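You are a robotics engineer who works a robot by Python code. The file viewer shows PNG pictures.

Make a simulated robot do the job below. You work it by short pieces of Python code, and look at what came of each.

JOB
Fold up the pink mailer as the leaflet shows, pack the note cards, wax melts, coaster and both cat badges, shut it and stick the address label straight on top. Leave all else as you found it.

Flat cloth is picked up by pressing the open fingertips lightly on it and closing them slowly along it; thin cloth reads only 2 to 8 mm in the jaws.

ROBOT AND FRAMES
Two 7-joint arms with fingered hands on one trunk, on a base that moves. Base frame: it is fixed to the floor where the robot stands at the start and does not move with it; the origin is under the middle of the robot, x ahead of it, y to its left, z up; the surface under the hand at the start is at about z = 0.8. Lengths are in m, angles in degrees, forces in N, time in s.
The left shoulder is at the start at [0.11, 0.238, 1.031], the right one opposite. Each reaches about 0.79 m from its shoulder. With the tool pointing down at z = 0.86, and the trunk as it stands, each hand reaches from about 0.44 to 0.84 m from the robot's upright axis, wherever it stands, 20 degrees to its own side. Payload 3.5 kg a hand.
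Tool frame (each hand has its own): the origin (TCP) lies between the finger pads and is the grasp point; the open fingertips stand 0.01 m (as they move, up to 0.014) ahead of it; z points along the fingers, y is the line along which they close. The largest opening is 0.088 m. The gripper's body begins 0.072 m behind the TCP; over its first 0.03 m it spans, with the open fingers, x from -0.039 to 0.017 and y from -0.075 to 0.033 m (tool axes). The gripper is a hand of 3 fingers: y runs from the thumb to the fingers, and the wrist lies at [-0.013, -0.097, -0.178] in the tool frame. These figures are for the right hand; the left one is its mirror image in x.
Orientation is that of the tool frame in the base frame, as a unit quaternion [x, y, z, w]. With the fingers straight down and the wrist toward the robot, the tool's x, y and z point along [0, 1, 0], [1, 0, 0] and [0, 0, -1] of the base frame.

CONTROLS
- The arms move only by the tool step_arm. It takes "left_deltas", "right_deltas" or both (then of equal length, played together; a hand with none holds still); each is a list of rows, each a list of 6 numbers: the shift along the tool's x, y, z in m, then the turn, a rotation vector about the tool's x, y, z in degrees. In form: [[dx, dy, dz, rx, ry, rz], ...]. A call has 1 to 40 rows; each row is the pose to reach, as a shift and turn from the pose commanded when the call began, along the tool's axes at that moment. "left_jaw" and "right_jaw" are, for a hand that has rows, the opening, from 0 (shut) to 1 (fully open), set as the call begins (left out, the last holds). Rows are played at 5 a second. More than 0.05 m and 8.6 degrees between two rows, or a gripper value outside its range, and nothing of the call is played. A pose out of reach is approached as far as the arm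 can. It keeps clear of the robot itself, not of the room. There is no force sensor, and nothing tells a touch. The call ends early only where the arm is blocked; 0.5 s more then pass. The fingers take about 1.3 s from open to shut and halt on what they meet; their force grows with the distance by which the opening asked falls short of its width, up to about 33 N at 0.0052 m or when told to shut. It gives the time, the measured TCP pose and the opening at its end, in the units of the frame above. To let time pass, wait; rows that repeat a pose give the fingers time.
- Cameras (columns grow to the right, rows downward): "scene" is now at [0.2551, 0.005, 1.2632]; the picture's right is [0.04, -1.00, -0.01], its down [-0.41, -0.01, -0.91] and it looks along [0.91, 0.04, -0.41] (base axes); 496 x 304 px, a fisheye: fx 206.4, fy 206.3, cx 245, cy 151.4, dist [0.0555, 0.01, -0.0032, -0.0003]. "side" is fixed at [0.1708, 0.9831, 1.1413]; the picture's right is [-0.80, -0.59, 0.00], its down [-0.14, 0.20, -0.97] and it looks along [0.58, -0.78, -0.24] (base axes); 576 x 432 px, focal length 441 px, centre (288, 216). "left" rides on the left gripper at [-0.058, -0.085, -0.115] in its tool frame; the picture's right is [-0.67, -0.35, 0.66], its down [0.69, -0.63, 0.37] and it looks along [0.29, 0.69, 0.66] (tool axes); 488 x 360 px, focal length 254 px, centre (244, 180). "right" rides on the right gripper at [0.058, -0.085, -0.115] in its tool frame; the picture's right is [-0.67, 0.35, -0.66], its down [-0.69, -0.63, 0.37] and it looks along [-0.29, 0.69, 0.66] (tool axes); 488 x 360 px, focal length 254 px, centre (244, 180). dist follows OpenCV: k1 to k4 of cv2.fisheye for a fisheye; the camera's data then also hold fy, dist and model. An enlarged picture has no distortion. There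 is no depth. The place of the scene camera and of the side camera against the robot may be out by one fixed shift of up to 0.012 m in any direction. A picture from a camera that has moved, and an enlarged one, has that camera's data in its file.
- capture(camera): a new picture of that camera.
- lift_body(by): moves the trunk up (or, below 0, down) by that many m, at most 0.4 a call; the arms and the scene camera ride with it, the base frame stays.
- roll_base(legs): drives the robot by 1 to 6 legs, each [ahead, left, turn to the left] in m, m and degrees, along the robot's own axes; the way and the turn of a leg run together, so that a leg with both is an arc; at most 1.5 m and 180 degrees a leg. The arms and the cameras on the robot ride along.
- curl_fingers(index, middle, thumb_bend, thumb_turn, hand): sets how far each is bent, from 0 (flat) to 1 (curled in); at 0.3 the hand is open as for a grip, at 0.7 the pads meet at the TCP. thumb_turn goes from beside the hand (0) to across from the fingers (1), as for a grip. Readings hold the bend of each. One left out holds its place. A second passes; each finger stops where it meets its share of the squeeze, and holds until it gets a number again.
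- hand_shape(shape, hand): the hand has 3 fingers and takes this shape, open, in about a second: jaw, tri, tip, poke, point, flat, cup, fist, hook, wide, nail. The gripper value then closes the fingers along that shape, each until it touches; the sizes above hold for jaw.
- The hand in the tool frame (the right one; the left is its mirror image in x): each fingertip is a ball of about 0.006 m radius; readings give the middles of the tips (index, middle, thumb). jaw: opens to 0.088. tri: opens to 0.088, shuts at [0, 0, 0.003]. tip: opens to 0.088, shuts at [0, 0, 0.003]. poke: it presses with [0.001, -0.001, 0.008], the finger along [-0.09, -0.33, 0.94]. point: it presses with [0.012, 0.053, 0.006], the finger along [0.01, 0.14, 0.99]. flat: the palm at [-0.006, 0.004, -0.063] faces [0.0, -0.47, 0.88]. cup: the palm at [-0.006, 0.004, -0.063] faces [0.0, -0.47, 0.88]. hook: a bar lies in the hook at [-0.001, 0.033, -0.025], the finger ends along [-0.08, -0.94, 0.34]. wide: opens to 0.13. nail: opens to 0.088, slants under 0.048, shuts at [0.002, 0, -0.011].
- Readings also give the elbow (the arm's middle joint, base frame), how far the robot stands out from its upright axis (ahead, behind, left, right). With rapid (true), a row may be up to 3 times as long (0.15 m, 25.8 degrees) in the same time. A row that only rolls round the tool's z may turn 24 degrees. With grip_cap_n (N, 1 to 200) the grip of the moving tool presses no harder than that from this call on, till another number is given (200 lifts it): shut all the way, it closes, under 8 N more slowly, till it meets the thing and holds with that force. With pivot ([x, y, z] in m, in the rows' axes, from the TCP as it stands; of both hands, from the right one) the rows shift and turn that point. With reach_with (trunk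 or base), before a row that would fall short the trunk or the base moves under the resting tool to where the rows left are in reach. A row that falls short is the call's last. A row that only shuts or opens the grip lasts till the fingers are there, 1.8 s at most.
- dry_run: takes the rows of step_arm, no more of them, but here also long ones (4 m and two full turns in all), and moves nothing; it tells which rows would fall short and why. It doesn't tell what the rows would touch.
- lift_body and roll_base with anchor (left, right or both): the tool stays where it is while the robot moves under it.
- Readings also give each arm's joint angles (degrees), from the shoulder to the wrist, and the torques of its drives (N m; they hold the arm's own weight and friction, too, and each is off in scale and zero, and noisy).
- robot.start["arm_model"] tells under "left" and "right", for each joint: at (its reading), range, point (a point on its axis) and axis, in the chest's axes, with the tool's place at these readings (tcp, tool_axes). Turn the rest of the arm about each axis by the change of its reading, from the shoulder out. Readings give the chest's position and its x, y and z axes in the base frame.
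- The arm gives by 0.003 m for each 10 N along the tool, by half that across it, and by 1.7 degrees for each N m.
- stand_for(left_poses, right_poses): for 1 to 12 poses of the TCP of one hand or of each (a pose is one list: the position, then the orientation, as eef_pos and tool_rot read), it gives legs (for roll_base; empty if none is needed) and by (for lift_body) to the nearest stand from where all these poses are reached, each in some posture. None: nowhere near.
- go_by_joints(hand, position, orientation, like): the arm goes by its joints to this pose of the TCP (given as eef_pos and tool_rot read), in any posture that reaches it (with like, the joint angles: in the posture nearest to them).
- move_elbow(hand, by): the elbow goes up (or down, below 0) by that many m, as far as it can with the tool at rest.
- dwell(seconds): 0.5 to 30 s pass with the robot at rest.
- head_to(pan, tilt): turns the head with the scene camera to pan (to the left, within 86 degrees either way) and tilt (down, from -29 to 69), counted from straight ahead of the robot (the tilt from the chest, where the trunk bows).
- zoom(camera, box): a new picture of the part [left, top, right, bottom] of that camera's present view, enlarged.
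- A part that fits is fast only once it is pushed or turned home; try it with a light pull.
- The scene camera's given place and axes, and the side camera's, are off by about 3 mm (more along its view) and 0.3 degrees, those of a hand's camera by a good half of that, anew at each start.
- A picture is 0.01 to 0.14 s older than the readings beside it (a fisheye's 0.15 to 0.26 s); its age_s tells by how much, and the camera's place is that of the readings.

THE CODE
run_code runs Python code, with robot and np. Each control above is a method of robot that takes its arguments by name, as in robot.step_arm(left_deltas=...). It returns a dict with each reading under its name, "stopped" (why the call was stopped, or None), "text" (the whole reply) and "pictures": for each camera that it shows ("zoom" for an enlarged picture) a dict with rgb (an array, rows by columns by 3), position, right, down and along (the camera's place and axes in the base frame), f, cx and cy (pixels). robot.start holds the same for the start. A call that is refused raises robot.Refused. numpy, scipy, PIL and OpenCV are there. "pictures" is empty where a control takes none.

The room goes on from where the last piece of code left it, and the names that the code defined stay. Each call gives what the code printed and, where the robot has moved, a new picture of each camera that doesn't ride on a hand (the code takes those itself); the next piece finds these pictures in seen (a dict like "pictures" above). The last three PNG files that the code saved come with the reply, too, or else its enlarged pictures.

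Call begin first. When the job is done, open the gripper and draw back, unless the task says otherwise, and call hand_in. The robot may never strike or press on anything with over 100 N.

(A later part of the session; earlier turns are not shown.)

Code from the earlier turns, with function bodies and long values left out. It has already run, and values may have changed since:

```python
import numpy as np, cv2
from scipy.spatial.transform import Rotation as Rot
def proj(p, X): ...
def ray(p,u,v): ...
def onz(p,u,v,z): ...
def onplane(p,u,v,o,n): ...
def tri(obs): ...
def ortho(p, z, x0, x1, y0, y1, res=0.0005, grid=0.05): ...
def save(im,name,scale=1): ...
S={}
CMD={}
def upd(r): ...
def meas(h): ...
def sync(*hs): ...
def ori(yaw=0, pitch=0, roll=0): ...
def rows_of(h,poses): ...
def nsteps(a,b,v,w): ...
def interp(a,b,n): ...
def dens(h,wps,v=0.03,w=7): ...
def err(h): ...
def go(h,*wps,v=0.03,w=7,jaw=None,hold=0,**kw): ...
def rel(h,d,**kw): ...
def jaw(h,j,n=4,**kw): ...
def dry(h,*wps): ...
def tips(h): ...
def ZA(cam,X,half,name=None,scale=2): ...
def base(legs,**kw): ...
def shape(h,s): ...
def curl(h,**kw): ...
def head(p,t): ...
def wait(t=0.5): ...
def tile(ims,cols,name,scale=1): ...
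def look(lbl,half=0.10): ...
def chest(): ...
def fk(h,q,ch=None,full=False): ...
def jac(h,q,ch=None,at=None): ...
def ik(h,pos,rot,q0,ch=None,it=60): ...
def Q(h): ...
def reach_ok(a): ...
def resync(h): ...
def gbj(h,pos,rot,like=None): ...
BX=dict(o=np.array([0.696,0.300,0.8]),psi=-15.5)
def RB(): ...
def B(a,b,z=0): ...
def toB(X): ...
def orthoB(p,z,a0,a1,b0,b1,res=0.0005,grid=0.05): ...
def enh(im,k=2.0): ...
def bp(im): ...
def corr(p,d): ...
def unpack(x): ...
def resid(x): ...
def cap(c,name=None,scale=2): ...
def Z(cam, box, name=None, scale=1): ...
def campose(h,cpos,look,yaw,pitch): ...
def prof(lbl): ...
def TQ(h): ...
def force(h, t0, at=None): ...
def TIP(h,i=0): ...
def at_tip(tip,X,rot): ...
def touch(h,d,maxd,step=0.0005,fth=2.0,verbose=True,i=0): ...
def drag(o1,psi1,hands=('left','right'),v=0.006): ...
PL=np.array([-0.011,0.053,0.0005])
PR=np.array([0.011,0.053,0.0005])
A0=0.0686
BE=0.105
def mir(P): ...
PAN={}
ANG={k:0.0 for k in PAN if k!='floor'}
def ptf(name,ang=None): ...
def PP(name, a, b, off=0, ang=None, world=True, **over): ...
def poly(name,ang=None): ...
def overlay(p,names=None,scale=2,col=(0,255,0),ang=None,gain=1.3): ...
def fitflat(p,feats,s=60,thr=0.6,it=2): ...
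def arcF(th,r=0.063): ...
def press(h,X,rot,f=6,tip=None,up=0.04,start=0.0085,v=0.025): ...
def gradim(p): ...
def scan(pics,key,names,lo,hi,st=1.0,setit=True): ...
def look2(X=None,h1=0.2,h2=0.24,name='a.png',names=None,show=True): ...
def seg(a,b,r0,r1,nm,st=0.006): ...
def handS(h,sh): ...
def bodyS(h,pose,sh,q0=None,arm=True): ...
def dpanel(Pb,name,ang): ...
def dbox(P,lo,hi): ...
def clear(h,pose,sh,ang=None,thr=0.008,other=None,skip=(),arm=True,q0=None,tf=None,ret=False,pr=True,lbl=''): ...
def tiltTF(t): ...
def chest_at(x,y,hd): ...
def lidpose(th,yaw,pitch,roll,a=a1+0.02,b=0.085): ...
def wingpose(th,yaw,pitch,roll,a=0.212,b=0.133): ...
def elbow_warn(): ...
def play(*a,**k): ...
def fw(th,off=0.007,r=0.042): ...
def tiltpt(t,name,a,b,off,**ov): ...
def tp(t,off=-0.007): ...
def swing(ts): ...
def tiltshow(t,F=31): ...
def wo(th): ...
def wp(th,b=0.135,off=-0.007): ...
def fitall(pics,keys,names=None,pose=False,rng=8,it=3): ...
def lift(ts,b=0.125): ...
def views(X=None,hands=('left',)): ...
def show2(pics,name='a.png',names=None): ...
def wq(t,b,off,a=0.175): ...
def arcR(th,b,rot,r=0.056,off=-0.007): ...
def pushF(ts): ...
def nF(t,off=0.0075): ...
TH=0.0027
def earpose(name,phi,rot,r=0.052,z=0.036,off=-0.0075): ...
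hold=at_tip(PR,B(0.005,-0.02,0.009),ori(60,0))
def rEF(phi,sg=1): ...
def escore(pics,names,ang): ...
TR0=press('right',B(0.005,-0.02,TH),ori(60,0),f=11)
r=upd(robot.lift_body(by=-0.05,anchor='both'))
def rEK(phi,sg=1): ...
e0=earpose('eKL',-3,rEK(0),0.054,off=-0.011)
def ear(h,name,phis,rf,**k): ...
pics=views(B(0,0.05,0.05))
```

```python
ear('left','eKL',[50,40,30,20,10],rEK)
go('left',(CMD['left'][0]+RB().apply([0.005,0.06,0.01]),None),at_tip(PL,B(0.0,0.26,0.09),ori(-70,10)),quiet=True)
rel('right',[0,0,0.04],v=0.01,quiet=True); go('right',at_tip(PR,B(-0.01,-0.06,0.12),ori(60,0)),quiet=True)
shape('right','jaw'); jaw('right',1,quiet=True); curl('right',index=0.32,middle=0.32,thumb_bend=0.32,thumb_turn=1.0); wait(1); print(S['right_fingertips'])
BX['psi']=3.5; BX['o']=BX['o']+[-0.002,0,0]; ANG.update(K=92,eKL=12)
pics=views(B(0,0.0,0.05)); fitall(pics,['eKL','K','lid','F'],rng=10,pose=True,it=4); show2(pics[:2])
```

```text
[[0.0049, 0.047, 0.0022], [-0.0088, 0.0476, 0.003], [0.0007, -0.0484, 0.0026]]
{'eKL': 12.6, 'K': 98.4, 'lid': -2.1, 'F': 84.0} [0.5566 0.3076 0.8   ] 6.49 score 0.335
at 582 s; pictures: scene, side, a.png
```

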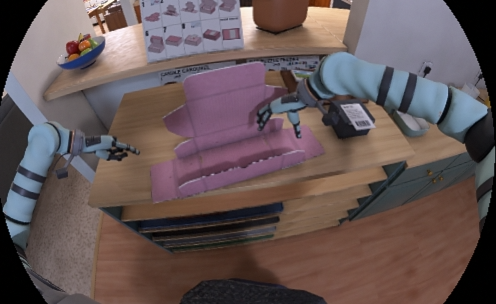

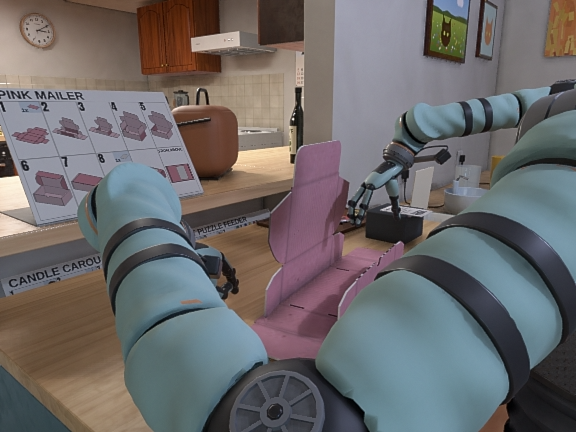

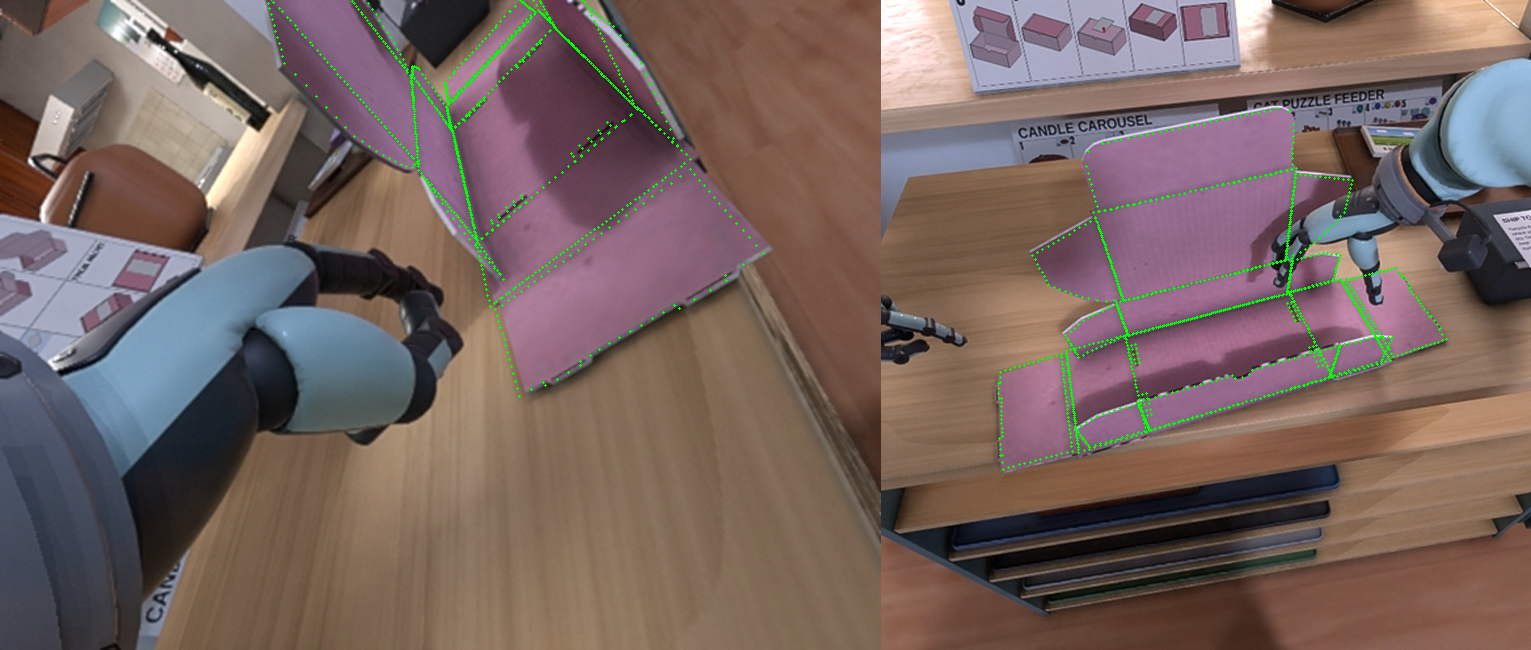

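```python
def oB(yaw=0,pitch=0,roll=0): return ori(BX['psi']+yaw,pitch,roll)
for yaw in (55,65,75):
  for a in (-0.005,-0.015):
    for roll in (0,-8):
        hp=(B(a,-0.005,0.0115),oB(yaw,0,roll)); clear('right',hp,'open',thr=0.02,skip=('itip','mtip','ttip','i3','m3','t3','i2','m2','t2'),lbl=(yaw,a,roll))
clear('right',CMD['right'],'open',thr=0.03)
```

```text
(55, -0.005, 0) right  {}
(55, -0.005, -8) right  {}
(55, -0.015, 0) right  {}
(55, -0.015, -8) right  {'F': ('t1', 20)}
(65, -0.005, 0) right  {}
(65, -0.005, -8) right  {}
(65, -0.015, 0) right  {}
(65, -0.015, -8) right  {}
(75, -0.005, 0) right  {'lid': ('wrist', 14), 'tuck': ('wrist', 16), 'wR': ('wrist', 14)}
(75, -0.005, -8) right  {}
(75, -0.015, 0) right  {}
(75, -0.015, -8) right  {}
 right  {}
at 582 s; pictures: none, as the robot has not moved
```

```python
def spread(h,a=-0.008,b=-0.005,yaw=65,f=16,up=0.11):
    sg=1 if h=='right' else -1; r=oB(sg*yaw,0)
    go(h,(B(a,sg*b,up),r),(B(a,sg*b,0.03),r),(B(a,sg*b,0.0155),r),v=0.02,quiet=True)
    ok,T=touch(h,[0,0,-1],0.016,fth=f,step=0.001,verbose=False); print('spread',h,ok,np.round(toB(meas(h)[0])*1000,1),S[h+'_fingertips']); return T
TR0=spread('right')
def rEK(phi,sg=1): return oB(-sg*np.interp(phi,[0,60,100,140],[98,90,72,60]),np.interp(phi,[0,90,140],[24,20,15]))
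e0=earpose('eKL',8,rEK(8),0.054,off=-0.011)
go('left',(e0[0]+RB().apply([0.003,0.05,0.005]),e0[1]),e0,v=0.015)
ANG['K']=95
ear('left','eKL',[20,30,40,50,60,70],rEK)
ANG['eKL']=64; pics=views(B(0,0.05,0.05)); fitall(pics,['eKL','K'],rng=10); show2(pics[:2]); print(force('right',TR0,meas('right')[0]),S['right_fingertips'])
```

```text
spread right True [-8.  -4.3 12.6] [[0.0049, 0.047, 0.0022], [-0.0093, 0.0459, 0.0055], [-0.0002, -0.0462, 0.003]]
left [0.6121 0.5261 0.8181] err mm [-4.   3.4  1.4] deg 0.4 open 0.0002
{'eKL': 74.8, 'K': 95.4} [0.5566 0.3076 0.8   ] 6.49 score 0.337
[-0.21662972 -4.45665455 15.55076965] [[0.0063, 0.0476, 0.0016], [-0.0158, 0.0539, 0.0025], [0.0021, -0.0427, 0.0031]]
at 598 s; pictures: scene, side, a.png
```

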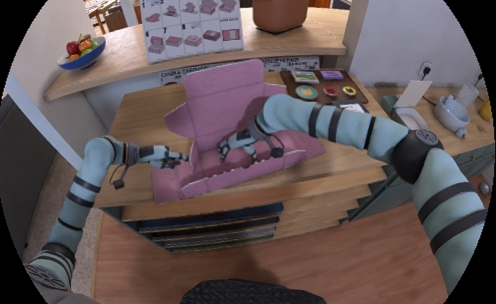

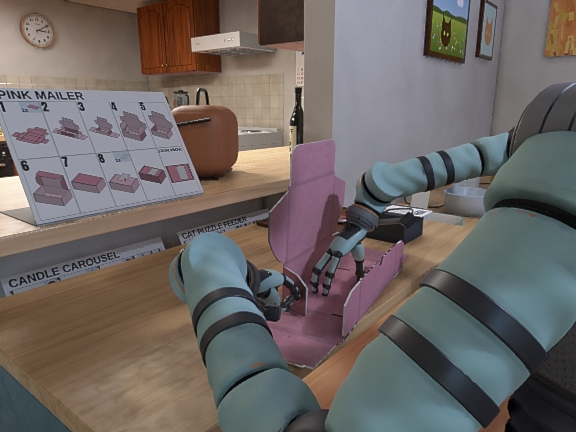

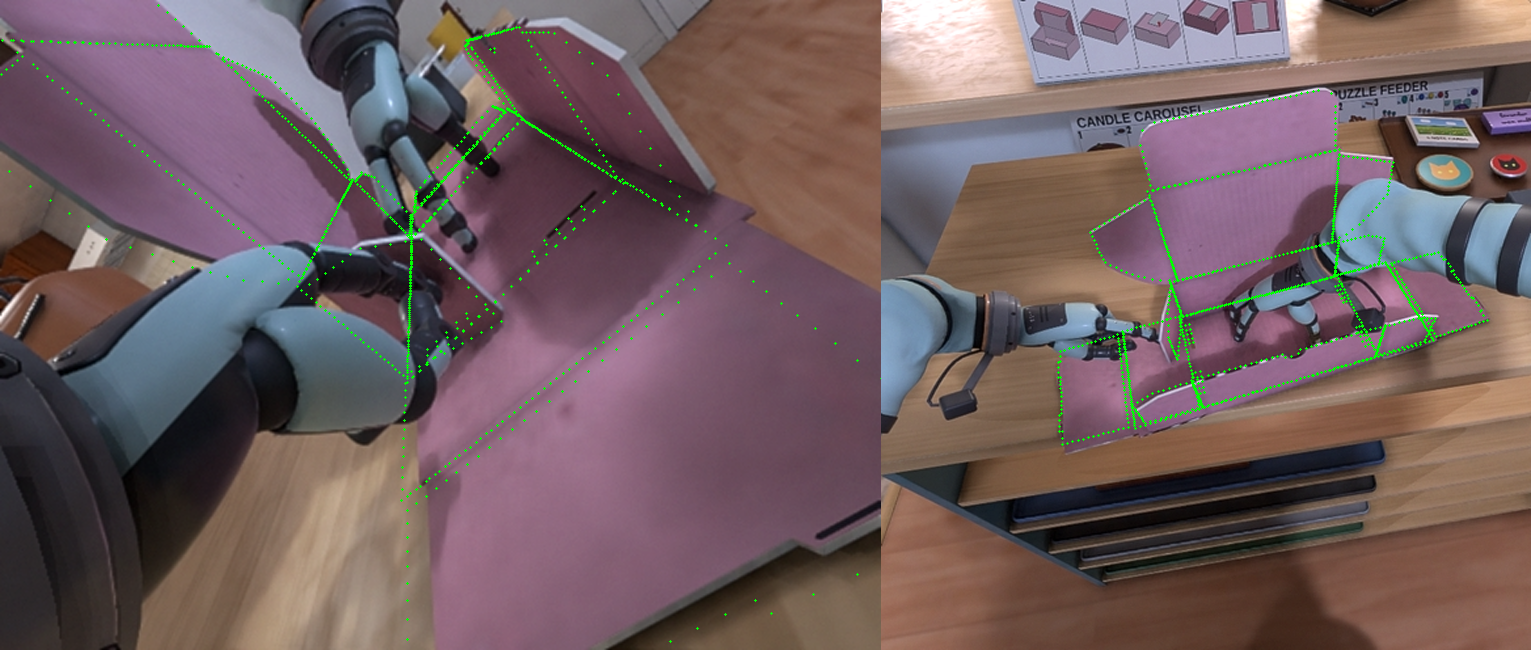

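```python
ANG['eKL']=62; fitall(pics,['eKL','K'],rng=4,pose=True,it=2)
ANG['K']=92
for phi in (110,135): clear('left',earpose('eKL',phi,rEK(phi)),'point',ang={'eKL':phi},skip=('itip',),thr=0.012,other=(CMD['right'],'open'),lbl=phi)
ear('left','eKL',[80,90,100,110,120,128,134],rEK); wait(1.5)
ANG['eKL']=128; pics=views(B(0,0.05,0.05)); fitall(pics,['eKL'],names=['eKL'],rng=12); fitall(pics,['K'],rng=8); show2(pics[:2],'b.png')
ANG['K']=92
ear('left','eKL',[125,115,105,95,85,75,65],rEK)
ANG['eKL']=90; pics=views(B(0,0.05,0.05)); fitall(pics,['eKL'],names=['eKL'],rng=15); fitall(pics,['K'],rng=8); show2(pics[:2])
```

```text
{'eKL': 63.8, 'K': 94.7} [0.5506 0.3076 0.8   ] 7.94 score 0.375
110 left  {'eKL': ('i2', 8)}
135 left  {'eKL': ('i2', 7)}
{'eKL': 132.5} [0.5506 0.3076 0.8   ] 7.94 score 0.394
{'K': 89.5} [0.5506 0.3076 0.8   ] 7.94 score 0.320
{'eKL': 94.4} [0.5506 0.3076 0.8   ] 7.94 score 0.622
{'K': 90.7} [0.5506 0.3076 0.8   ] 7.94 score 0.388
at 606 s; pictures: scene, side, b.png, a.png
```

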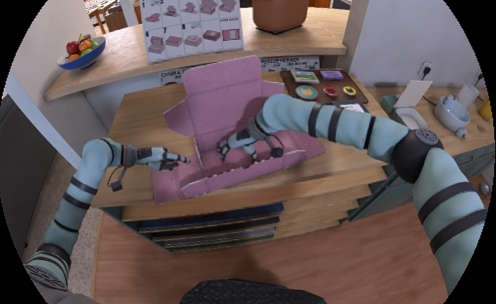

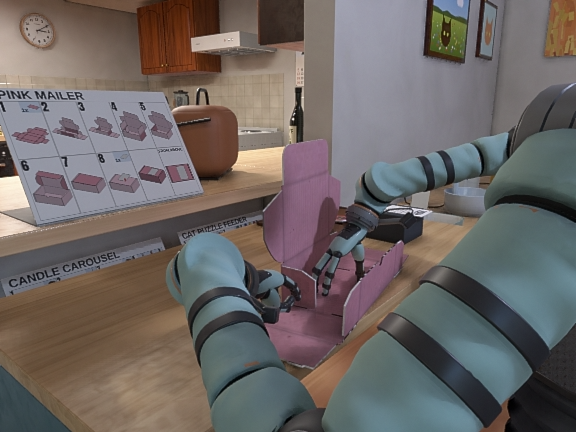

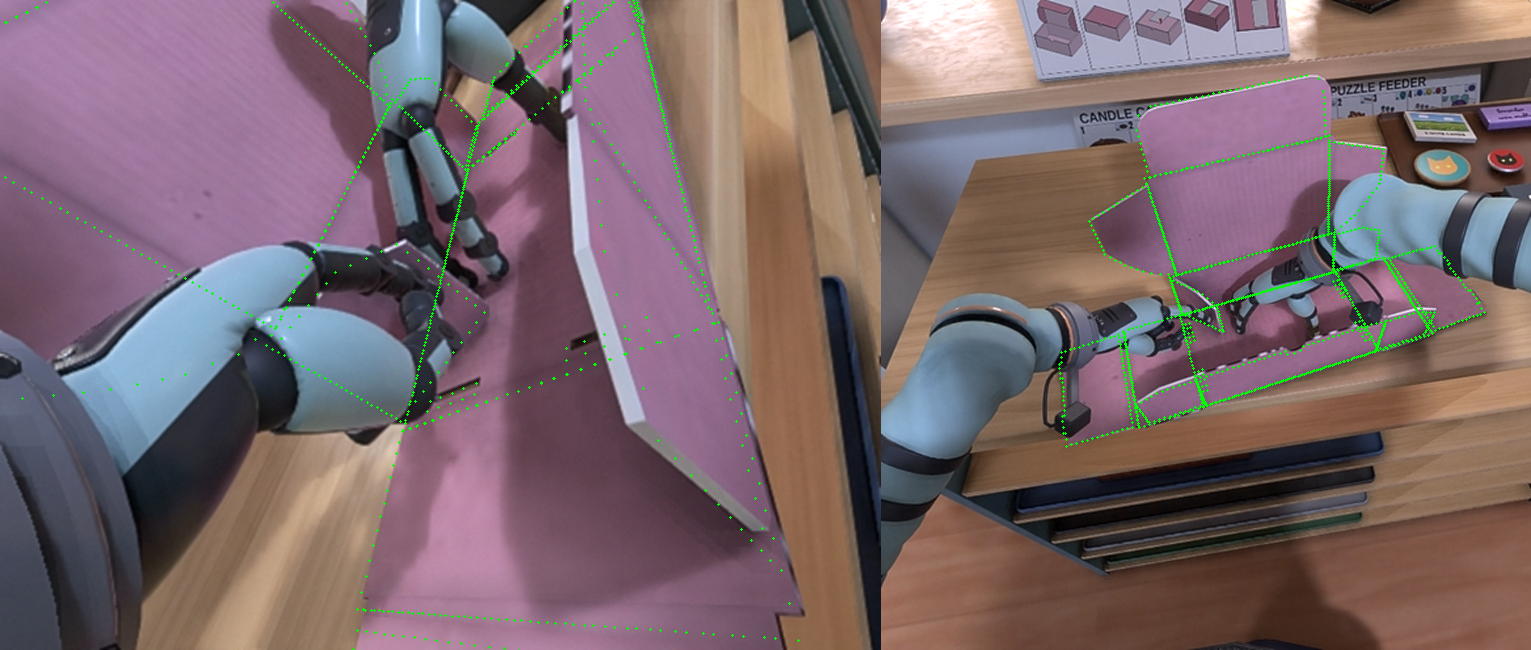

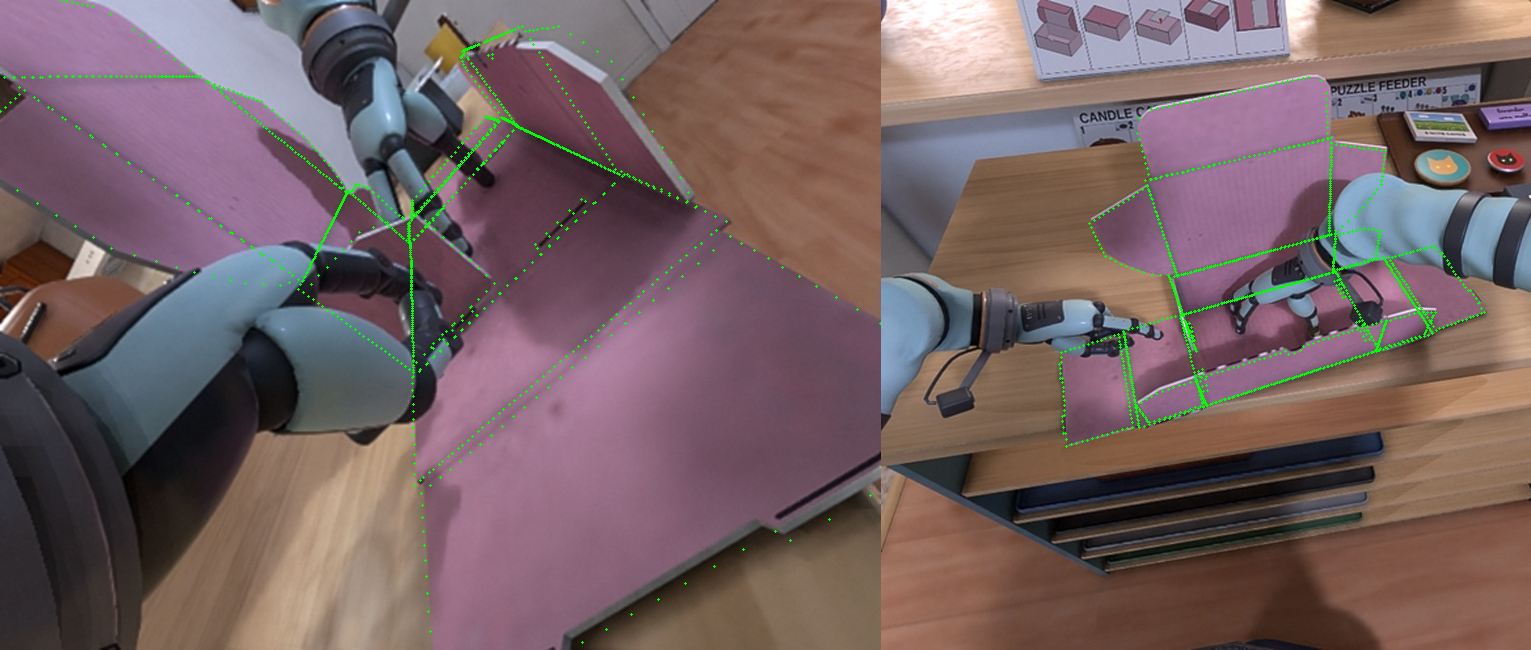

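```python
fitall(pics,['F'],names=['F','eFL','eFR'],rng=7)
def rEF(phi,sg=1): return oB(-sg*np.interp(phi,[0,90,140],[58,85,98]),np.interp(phi,[0,90,140],[15,12,12]))
for phi in (0,30,60,90,115,135):
    clear('left',earpose('eFL',phi,rEF(phi)),'point',ang={'eFL':phi},skip=('itip',),thr=0.012,other=(CMD['right'],'open'),lbl=phi)
e0=earpose('eFL',0,rEF(0),0.054,off=-0.016)
go('left',at_tip(PL,B(0.0,0.22,0.06),oB(-80,15)),at_tip(PL,B(-0.095,0.21,0.05),rEF(0)),e0,v=0.015)
print(S['left_elbow'])
ear('left','eFL',[0,10,20,30,40,50,60,70],rEF)
ANG['eFL']=64; pics=views(B(0,0.05,0.05)); fitall(pics,['eFL','F'],rng=10,pose=True,it=2); show2(pics[:2])
```

```text
{'F': 87.5} [0.5506 0.3076 0.8   ] 7.94 score 0.537
0 left IKFAIL 0.049 {'eFL': ('i2', 4)}
30 left  {'eFL': ('i2', 6)}
60 left  {'eFL': ('i2', 7)}
90 left  {'eFL': ('i2', 8)}
115 left  {'eFL': ('i2', 7)}
135 left  {'eFL': ('i2', 6), 'eKL': ('m1', 1)}
left hand would fall short: row 14, 15, 16, 17, 18, 19 (row 14: joint 4 at its end (1 is at the shoulder); short by 0.005 m and 1.0 degrees; the last pose is in reach with the trunk moved by 0.05 m; with reach_with the robot looks for a place from which the rows are in reach)
left fingertips at the last pose, as now bent (base frame): [[0.44, 0.456, 0.838], [0.411, 0.521, 0.871], [0.417, 0.477, 0.853]]
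Traceback (most recent call last):
  File "code76", line 6, in <module>
    go('left',at_tip(PL,B(0.0,0.22,0.06),oB(-80,15)),at_tip(PL,B(-0.095,0.21,0.05),rEF(0)),e0,v=0.015)
    ~~^^^^^^^^^^^^^^^^^^^^^^^^^^^^^^^^^^^^^^^^^^^^^^^^^^^^^^^^^^^^^^^^^^^^^^^^^^^^^^^^^^^^^^^^^^^^^^^^
  File "code42", line 7, in play
    r=_play(*a,**k); elbow_warn(); return r
RuntimeError: out of reach, not played (chunk 0)
at 606 s; pictures: scene, side
```

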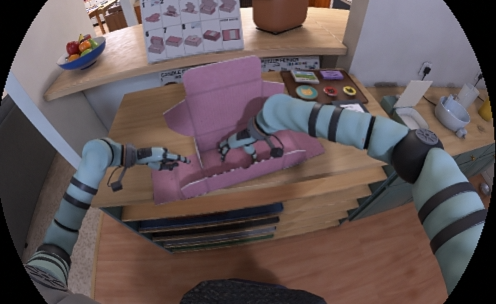

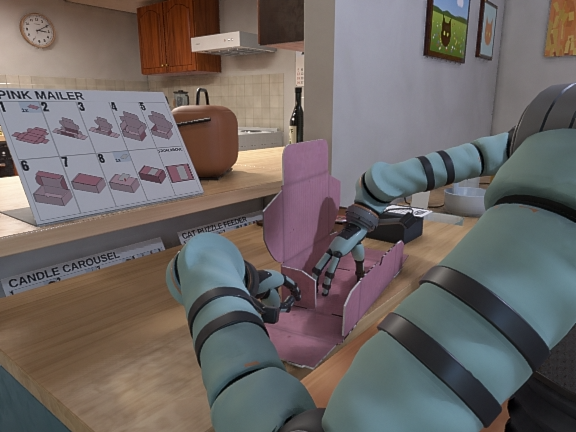

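```python
def homepose(h,z=1.0,ahead=0.44,side=0.33):
    x,y,hd=S['robot x, y, heading']; sg=1 if h=='left' else -1; Rz=Rot.from_euler('z',hd,degrees=True)
    return np.array([x,y,z])+Rz.apply([ahead,sg*side,0]),ori(hd-sg*25,5)
def base_to(x,y,hd,**kw):
    bx,by,bh=S['robot x, y, heading']; d=Rot.from_euler('z',-bh,degrees=True).apply([x-bx,y-by,0]); th=np.radians(hd-bh)
    if abs(th)>1e-3:
        M=np.array([[np.sin(th),-(1-np.cos(th))],[1-np.cos(th),np.sin(th)]])/th; d=np.linalg.solve(M,d[:2])
    return base([[float(d[0]),float(d[1]),float(hd-bh)]],**kw)
rel('right',[0,0,0.02],v=0.006,quiet=True); rel('right',[0,0,0.09],quiet=True)
go('right',(B(-0.04,-0.14,0.16),oB(45,0)),homepose('right'))
go('left',(CMD['left'][0]+[0,0.06,0.08],None),homepose('left'))
base_to(-0.03,0.27,4)
head(0,36); print(S['left_elbow'],S['right_elbow'],S['chest position'])
pics=views(B(0,0.0,0.05),()); fitall(pics,['eKL','K','F','lid'],rng=4,pose=True,it=2); show2(pics)
```

```text
right [ 0.3237 -0.075   0.9985] err mm [-1.9 -0.6 -1.5] deg 0.3 open 0.0808
left [0.5589 0.5424 1.0019] err mm [-2.2  0.2  1.9] deg 0.5 open 0.0805
None [-0.0355, 0.2656, 4.0]
[0.0291, 0.8125, 1.1147] [0.0949, -0.2502, 1.2129] [-0.0071, 0.2673, 1.1124]
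{'eKL': 91.2, 'K': 89.7, 'F': 87.5, 'lid': -2.4} [0.5506 0.3056 0.8   ] 7.94 score 0.386
at 618 s; pictures: scene, side, a.png
```

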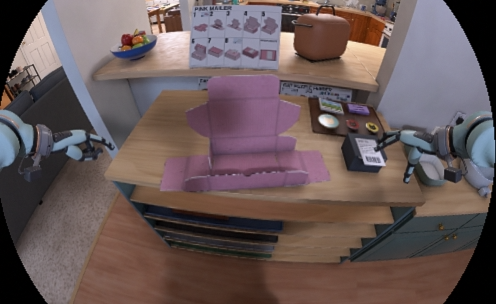

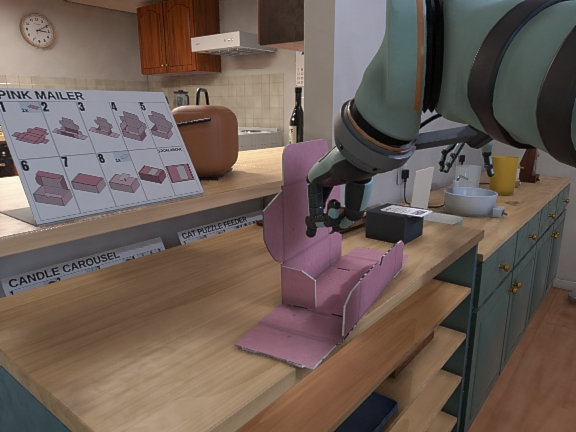

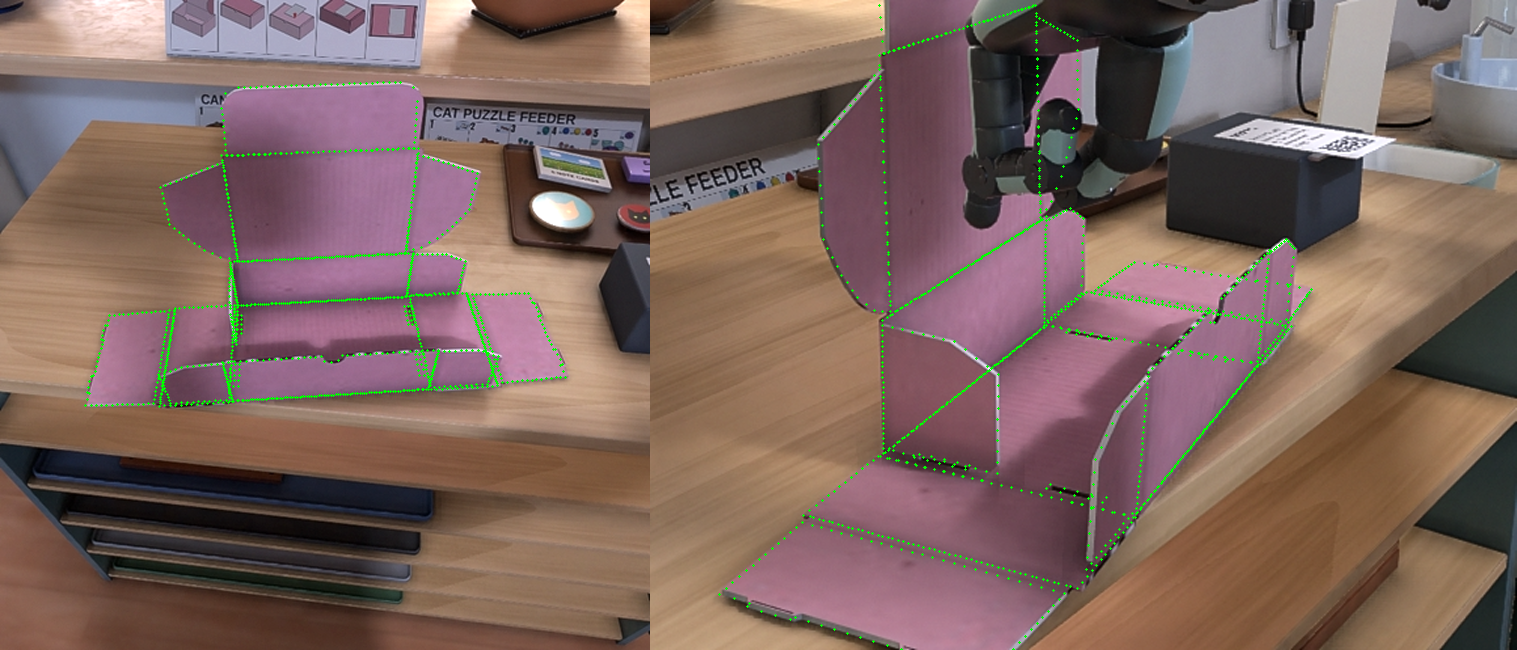

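```python
go('right',(B(-0.04,-0.14,0.17),oB(45,0)),quiet=True)
TR0=spread('right',a=0.0,b=-0.01,yaw=62,f=18)
def rEF(phi,sg=1): return oB(-sg*np.interp(phi,[0,90,140],[55,80,88]),np.interp(phi,[0,90,140],[15,12,12]))
for phi in (0,60,115,135):
    clear('left',earpose('eFL',phi,rEF(phi)),'point',ang={'eFL':phi},skip=('itip',),thr=0.012,other=(CMD['right'],'open'),lbl=phi)
e0=earpose('eFL',0,rEF(0),0.054,off=-0.016)
go('left',at_tip(PL,B(-0.11,0.22,0.12),rEF(0)),at_tip(PL,B(-0.095,0.17,0.05),rEF(0)),e0,v=0.02)
print(S['left_elbow'])
ear('left','eFL',[0,10,20,30,40,50,60,70],rEF)
ANG['eFL']=64; pics=views(B(0,0.05,0.05)); fitall(pics,['eFL','F'],rng=10,pose=True,it=2); show2(pics[:2])
```

```text
spread right True [ 0.4 -7.8 10.1] [[0.0056, 0.0475, 0.0034], [-0.0048, 0.0461, 0.0022], [-0.0015, -0.043, 0.0017]]
0 left  {'eFL': ('i2', 4)}
60 left  {'eFL': ('i2', 7)}
115 left  {'eFL': ('i2', 6)}
135 left  {'eFL': ('i2', 5), 'eKL': ('m1', 7)}
left [0.4182 0.5009 0.8218] err mm [ 1.9  4.7 -1.6] deg 0.4 open 0.0805
[0.0805, 0.7425, 0.9233]
{'eFL': 65.2, 'F': 93.8} [0.5516 0.3056 0.8   ] 6.49 score 0.342
at 639 s; pictures: scene, side, a.png
```

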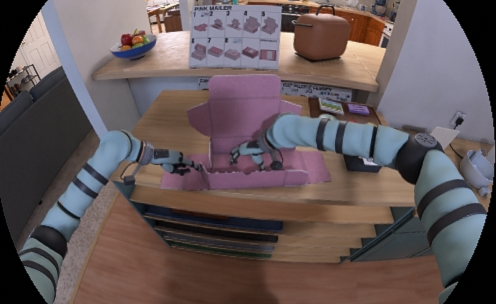

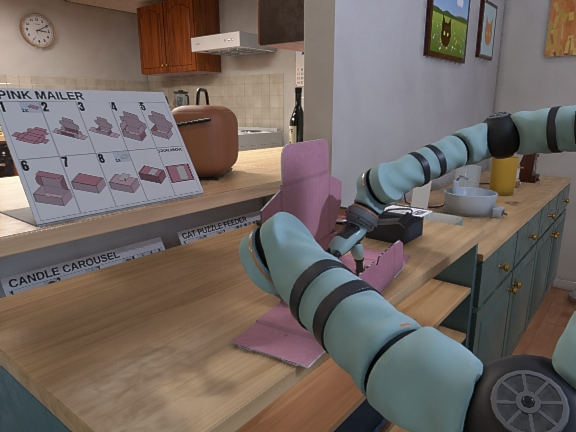

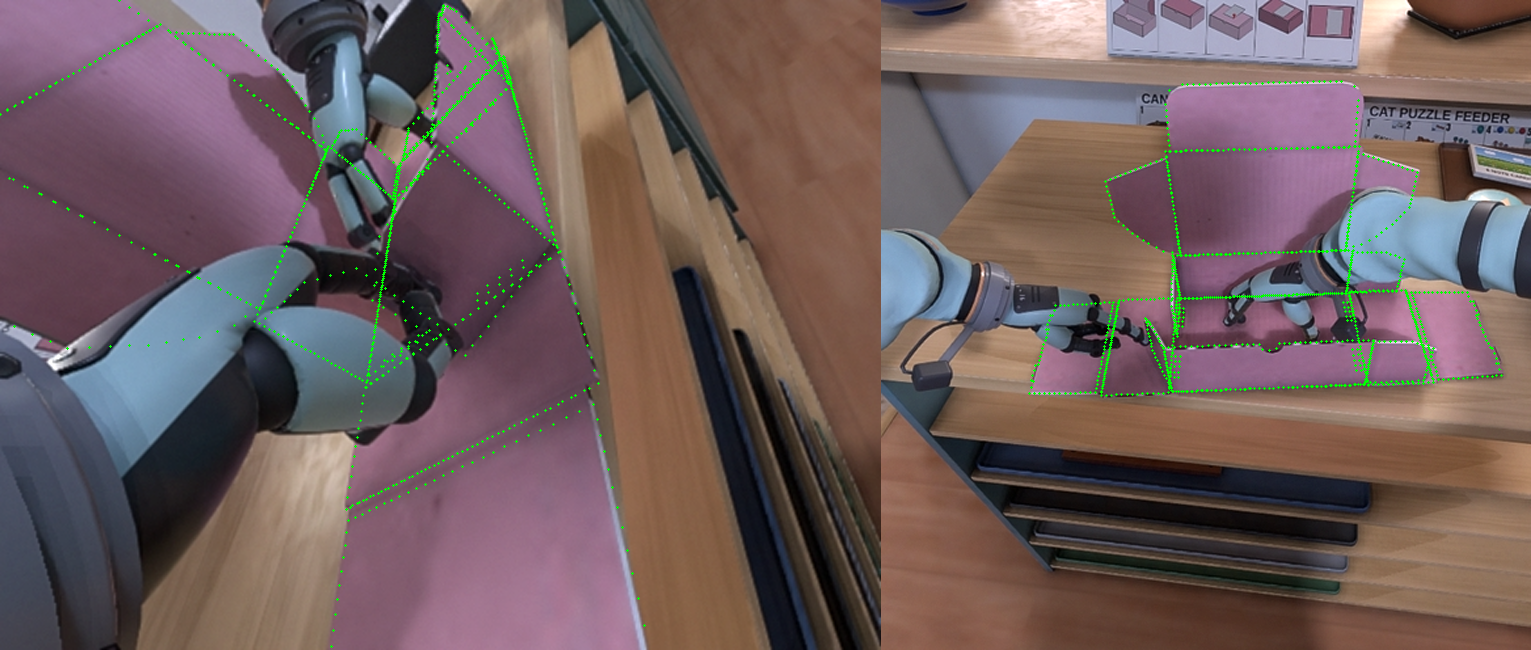

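```python
ANG['F']=91
ear('left','eFL',[80,90,100,110,120,128,134],rEF); wait(1.5)
ANG['eFL']=130; pics=views(B(0,0.05,0.05)); fitall(pics,['eFL'],names=['eFL'],rng=12); fitall(pics,['F'],names=['F','eFR'],rng=8)
ANG['F']=90
ear('left','eFL',[125,115,105,95,85,75,65],rEF)
go('left',at_tip(PL,B(-0.03,0.21,0.06),oB(-70,10)),at_tip(PL,B(-0.04,0.22,0.12),oB(-60,0)),quiet=True)
ANG['eFL']=92; pics=views(B(0,0.05,0.05)); fitall(pics,['eFL'],names=['eFL'],rng=15); fitall(pics,['F','K','eKL'],rng=6,pose=True,it=2); show2(pics[:2])
```

```text
{'eFL': 134.0} [0.5516 0.3056 0.8   ] 6.49 score 0.318
{'F': 89.8} [0.5516 0.3056 0.8   ] 6.49 score 0.462
{'eFL': 94.9} [0.5516 0.3056 0.8   ] 6.49 score 0.533
{'F': 88.5, 'K': 89.3, 'eKL': 91.6} [0.5516 0.3056 0.8   ] 6.9 score 0.354
at 649 s; pictures: scene, side, a.png
```

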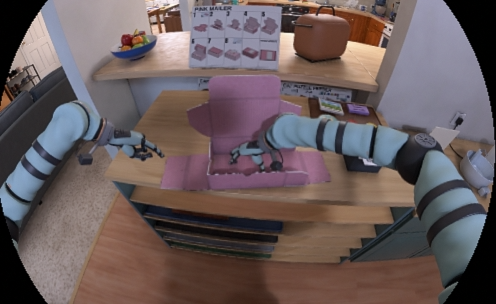

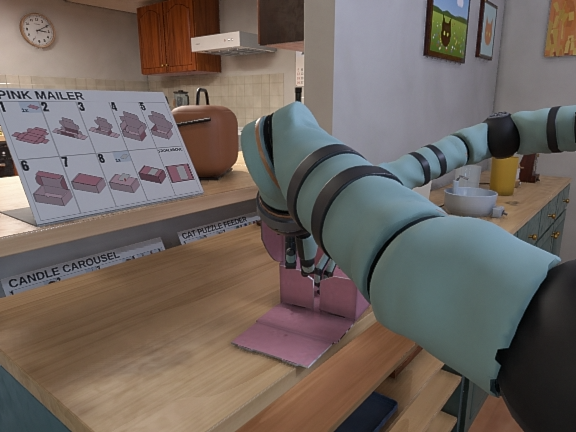

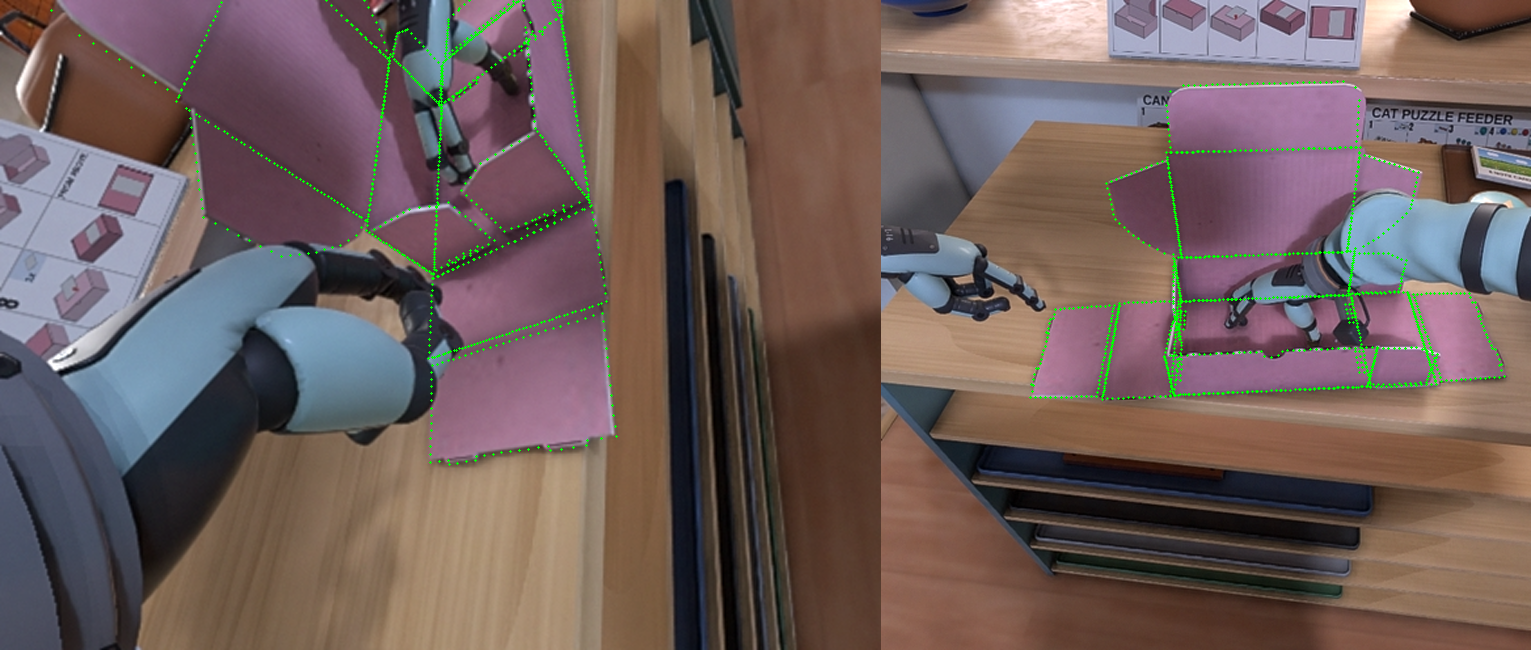

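```python
rel('right',[0,0,0.02],v=0.006,quiet=True); rel('right',[0,0,0.09],quiet=True)
go('right',(B(-0.06,-0.2,0.15),oB(50,5)),quiet=True)
shape('right','point'); shape('left','jaw'); jaw('left',1,quiet=True); curl('left',index=0.32,middle=0.32,thumb_bend=0.32,thumb_turn=1.0); wait(1)
hp=(B(0.0,0.01,0.0115),oB(-62,0)); clear('left',hp,'open',thr=0.02,skip=('itip','mtip','ttip','i3','m3','t3','i2','m2','t2'))
go('left',(B(-0.03,0.15,0.14),oB(-62,0)),quiet=True)
TL0=spread('left',a=0.0,b=-0.01,yaw=62,f=18)
for phi in (0,60,115,135):
    clear('right',earpose('eFR',phi,rEF(phi,-1)),'point',ang={'eFR':phi},skip=('itip',),thr=0.02,other=(CMD['left'],'open'),lbl=phi)
e0=earpose('eFR',0,rEF(0,-1),0.054,off=-0.016)
dry('right',e0,*[earpose('eFR',phi,rEF(phi,-1)) for phi in (45,90,135)])
```

```text
left  {}
spread left True [ 2.8 11.6 12.4] [[-0.0049, 0.0491, 0.0021], [0.0092, 0.0465, 0.0046], [0.0008, -0.0552, -0.0012]]
0 right  {'eFR': ('i2', 4)}
60 right  {'eFR': ('i2', 7)}
115 right  {'eFR': ('i2', 6)}
135 right  {'eFR': ('i2', 5)}
every row is in reach
right fingertips at the last pose, as now bent (base frame): [[0.533, 0.227, 0.836], [0.557, 0.164, 0.873], [0.531, 0.199, 0.855]]
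at 675 s; pictures: scene, side
```

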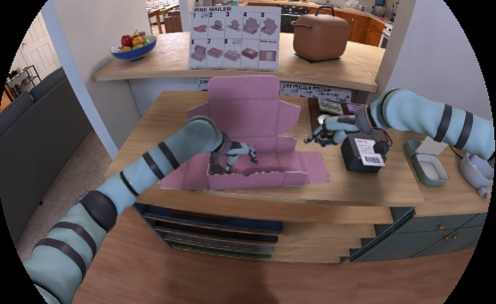

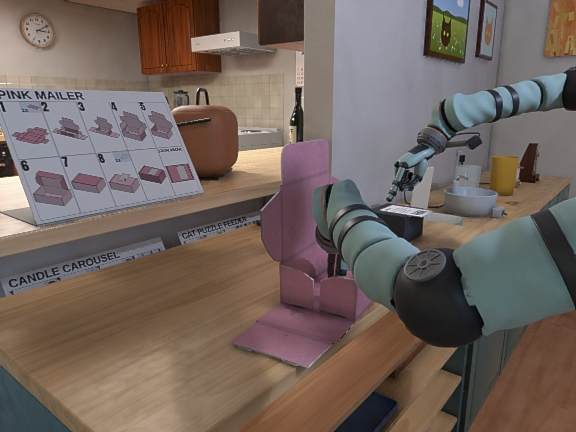

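```python
go('right',at_tip(PR,B(-0.11,-0.2,0.12),rEF(0,-1)),at_tip(PR,B(-0.095,-0.165,0.05),rEF(0,-1)),e0,v=0.02)
ear('right','eFR',[0,10,20,30,40,50,60,70],rEF)
ANG['eFR']=64; pics=views(B(0,-0.05,0.05),('right',)); fitall(pics,['eFR','F'],rng=10,pose=True,it=2); show2(pics[:2],'b.png')
ANG['F']=91
ear('right','eFR',[80,90,100,110,120,128,133],rEF); wait(1.5)
ANG['eFR']=130; pics=views(B(0,-0.05,0.05),('right',)); fitall(pics,['eFR'],names=['eFR'],rng=12)
ANG['F']=90
ear('right','eFR',[125,115,105,95,85,75,65],rEF)
go('right',at_tip(PR,B(-0.03,-0.2,0.06),oB(70,10)),at_tip(PR,B(-0.04,-0.21,0.12),oB(60,0)),quiet=True)
ANG['eFR']=92; pics=views(B(0,-0.05,0.05),('right',)); fitall(pics,['eFR'],names=['eFR'],rng=15); fitall(pics,['F','K'],rng=6,pose=True,it=2); show2(pics[:2])
```

```text
right [0.4717 0.0887 0.8245] err mm [0.4 1.7 0.8] deg 0.3 open 0.0
{'eFR': 72.1, 'F': 92.2} [0.5506 0.3056 0.8   ] 6.9 score 0.349
{'eFR': 132.7} [0.5506 0.3056 0.8   ] 6.9 score 0.353
{'eFR': 99.2} [0.5506 0.3056 0.8   ] 6.9 score 0.397
{'F': 88.1, 'K': 89.3} [0.5516 0.3051 0.8   ] 6.69 score 0.351
at 694 s; pictures: scene, side, b.png, a.png
```

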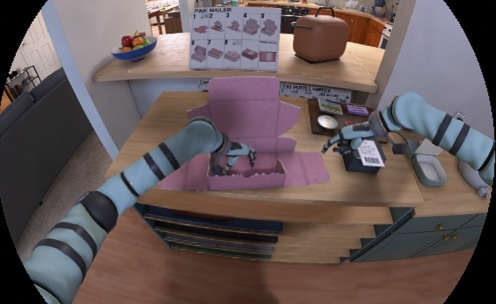

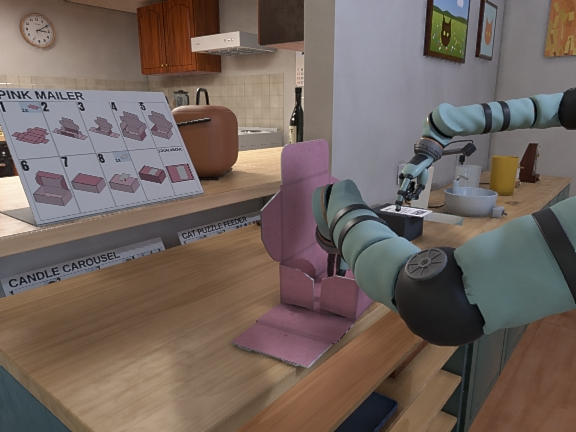

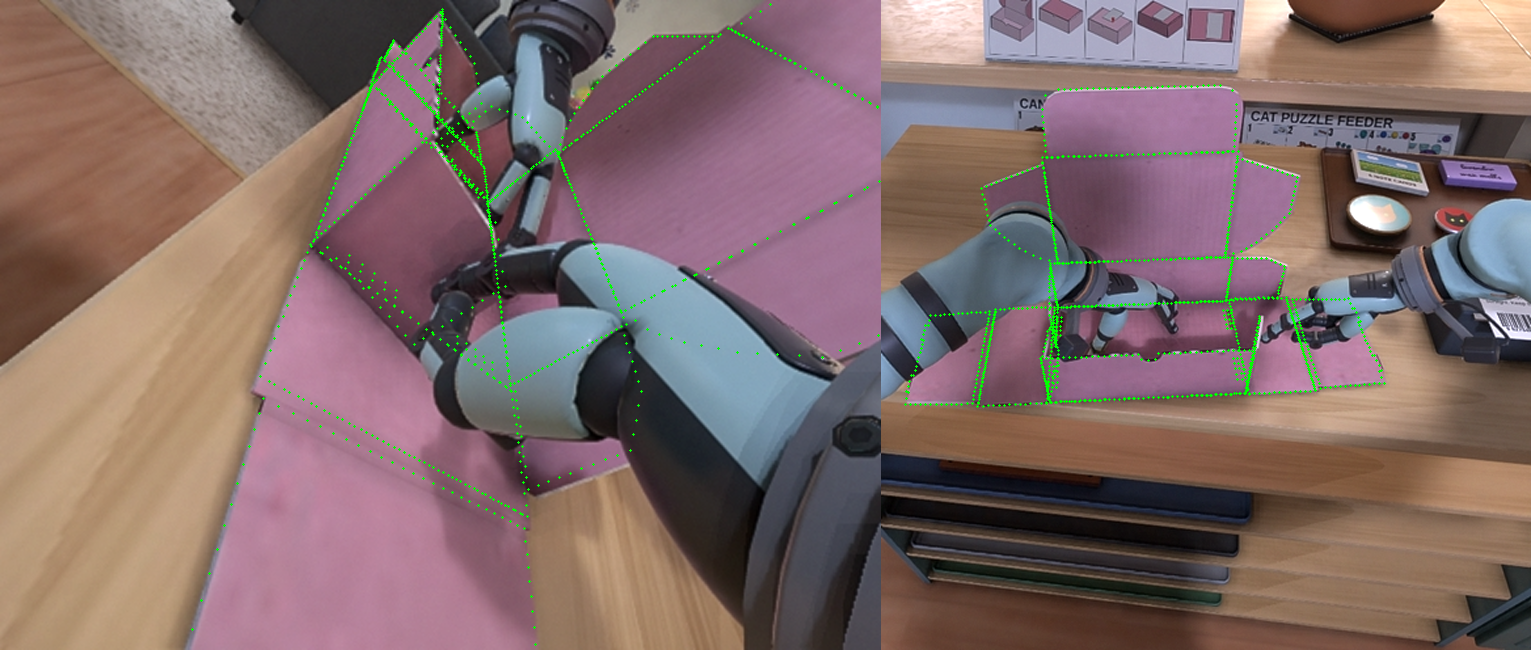

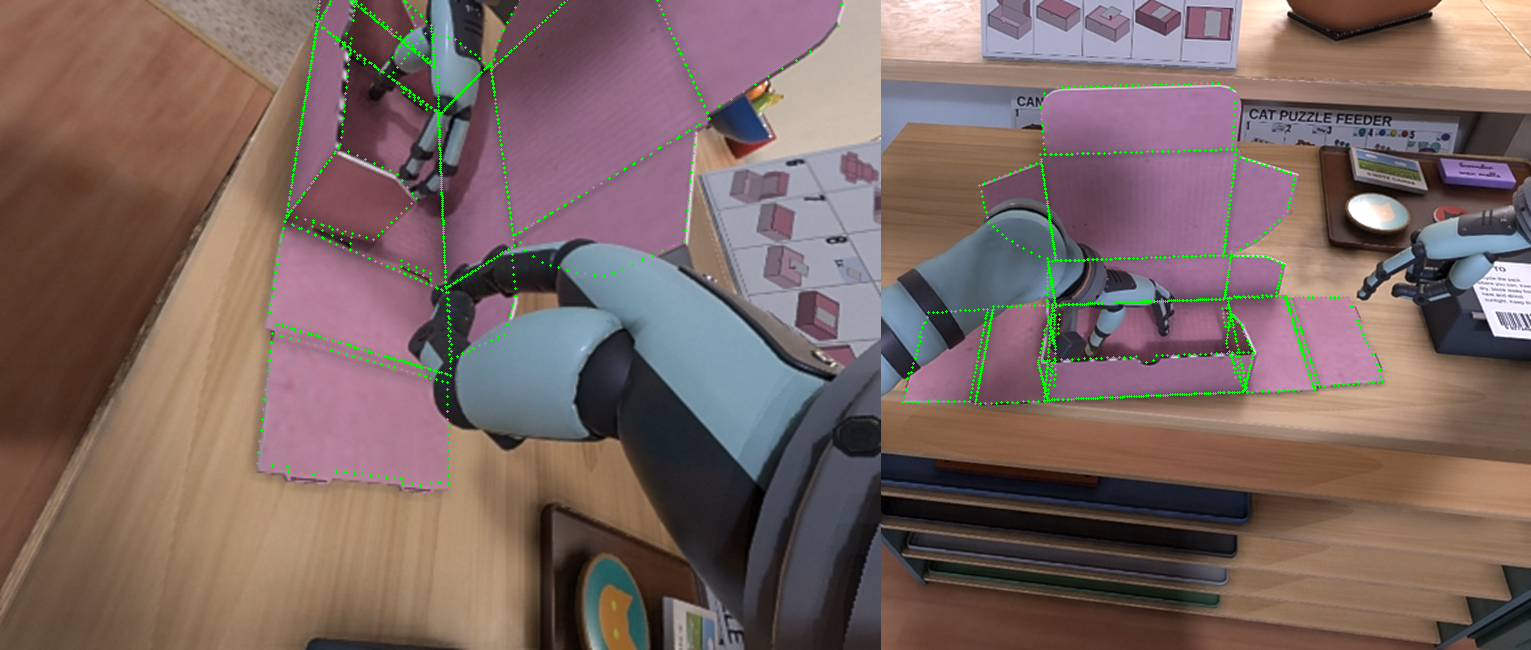

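```python
def rEK2(phi,sg=-1): return oB(np.interp(phi,[0,30,60,100,140],[58,66,72,72,70]),np.interp(phi,[0,30,60,140],[-12,0,10,12]))
for phi in (0,15,30,60,90,115,135):
    clear('right',earpose('eKR',phi,rEK2(phi),0.054,0.04),'point',ang={'eKR':phi},skip=('itip',),thr=0.02,other=(CMD['left'],'open'),lbl=phi)
e0=earpose('eKR',0,rEK2(0),0.054,0.04,off=-0.016)
clear('right',e0,'point',thr=0.02)
e1=(e0[0]+RB().apply([0,-0.035,0.0]),e0[1]); clear('right',e1,'point',thr=0.02)
dry('right',e1,e0,*[earpose('eKR',phi,rEK2(phi),0.054,0.04) for phi in (30,60,90,135)])
```

```text
0 right  {'eKR': ('i2', -5), 'wR': ('palm', 8)}
15 right  {'eKR': ('i2', -3)}
30 right  {'eKR': ('i2', 0)}
60 right  {'eKR': ('i2', 5)}
90 right  {'eKR': ('i2', 7)}
115 right  {'eFR': ('i2', 13), 'eKR': ('i2', 7)}
135 right  {'eFR': ('t3', 12), 'eKR': ('i2', 7)}
 right  {'eKR': ('i2', 4), 'wR': ('palm', 9)}
 right  {}
every row is in reach
right fingertips at the last pose, as now bent (base frame): [[0.584, 0.236, 0.842], [0.589, 0.167, 0.877], [0.574, 0.208, 0.858]]
at 694 s; pictures: scene, side
```

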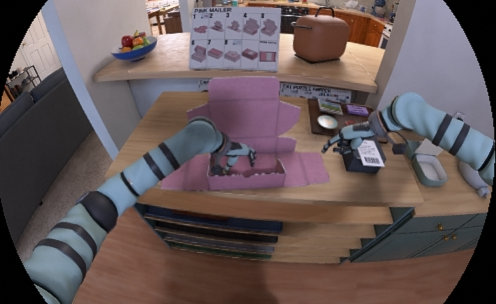

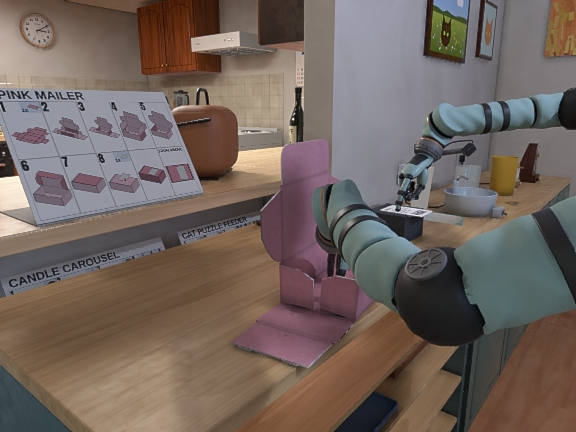

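```python
go('right',(e1[0]+[-0.01,-0.005,0.06],e1[1]),e1,v=0.02,quiet=True); go('right',e0,v=0.01)
p0=cap('right')
ear('right','eKR',[0,10,20,30,40,50,60,70],rEK2,r=0.053,z=0.04)
ANG['eKR']=66; pics=views(B(0,-0.05,0.05),('right',)); fitall(pics,['eKR','K'],rng=10,pose=True,it=2); show2(pics[:2])
```

```text
right [0.6423 0.1057 0.8506] err mm [-0.1  0.1 -2.1] deg 0.1 open 0.0808
{'eKR': 67.9, 'K': 92.4} [0.5516 0.3056 0.8   ] 6.69 score 0.333
at 704 s; pictures: scene, side, a.png
```

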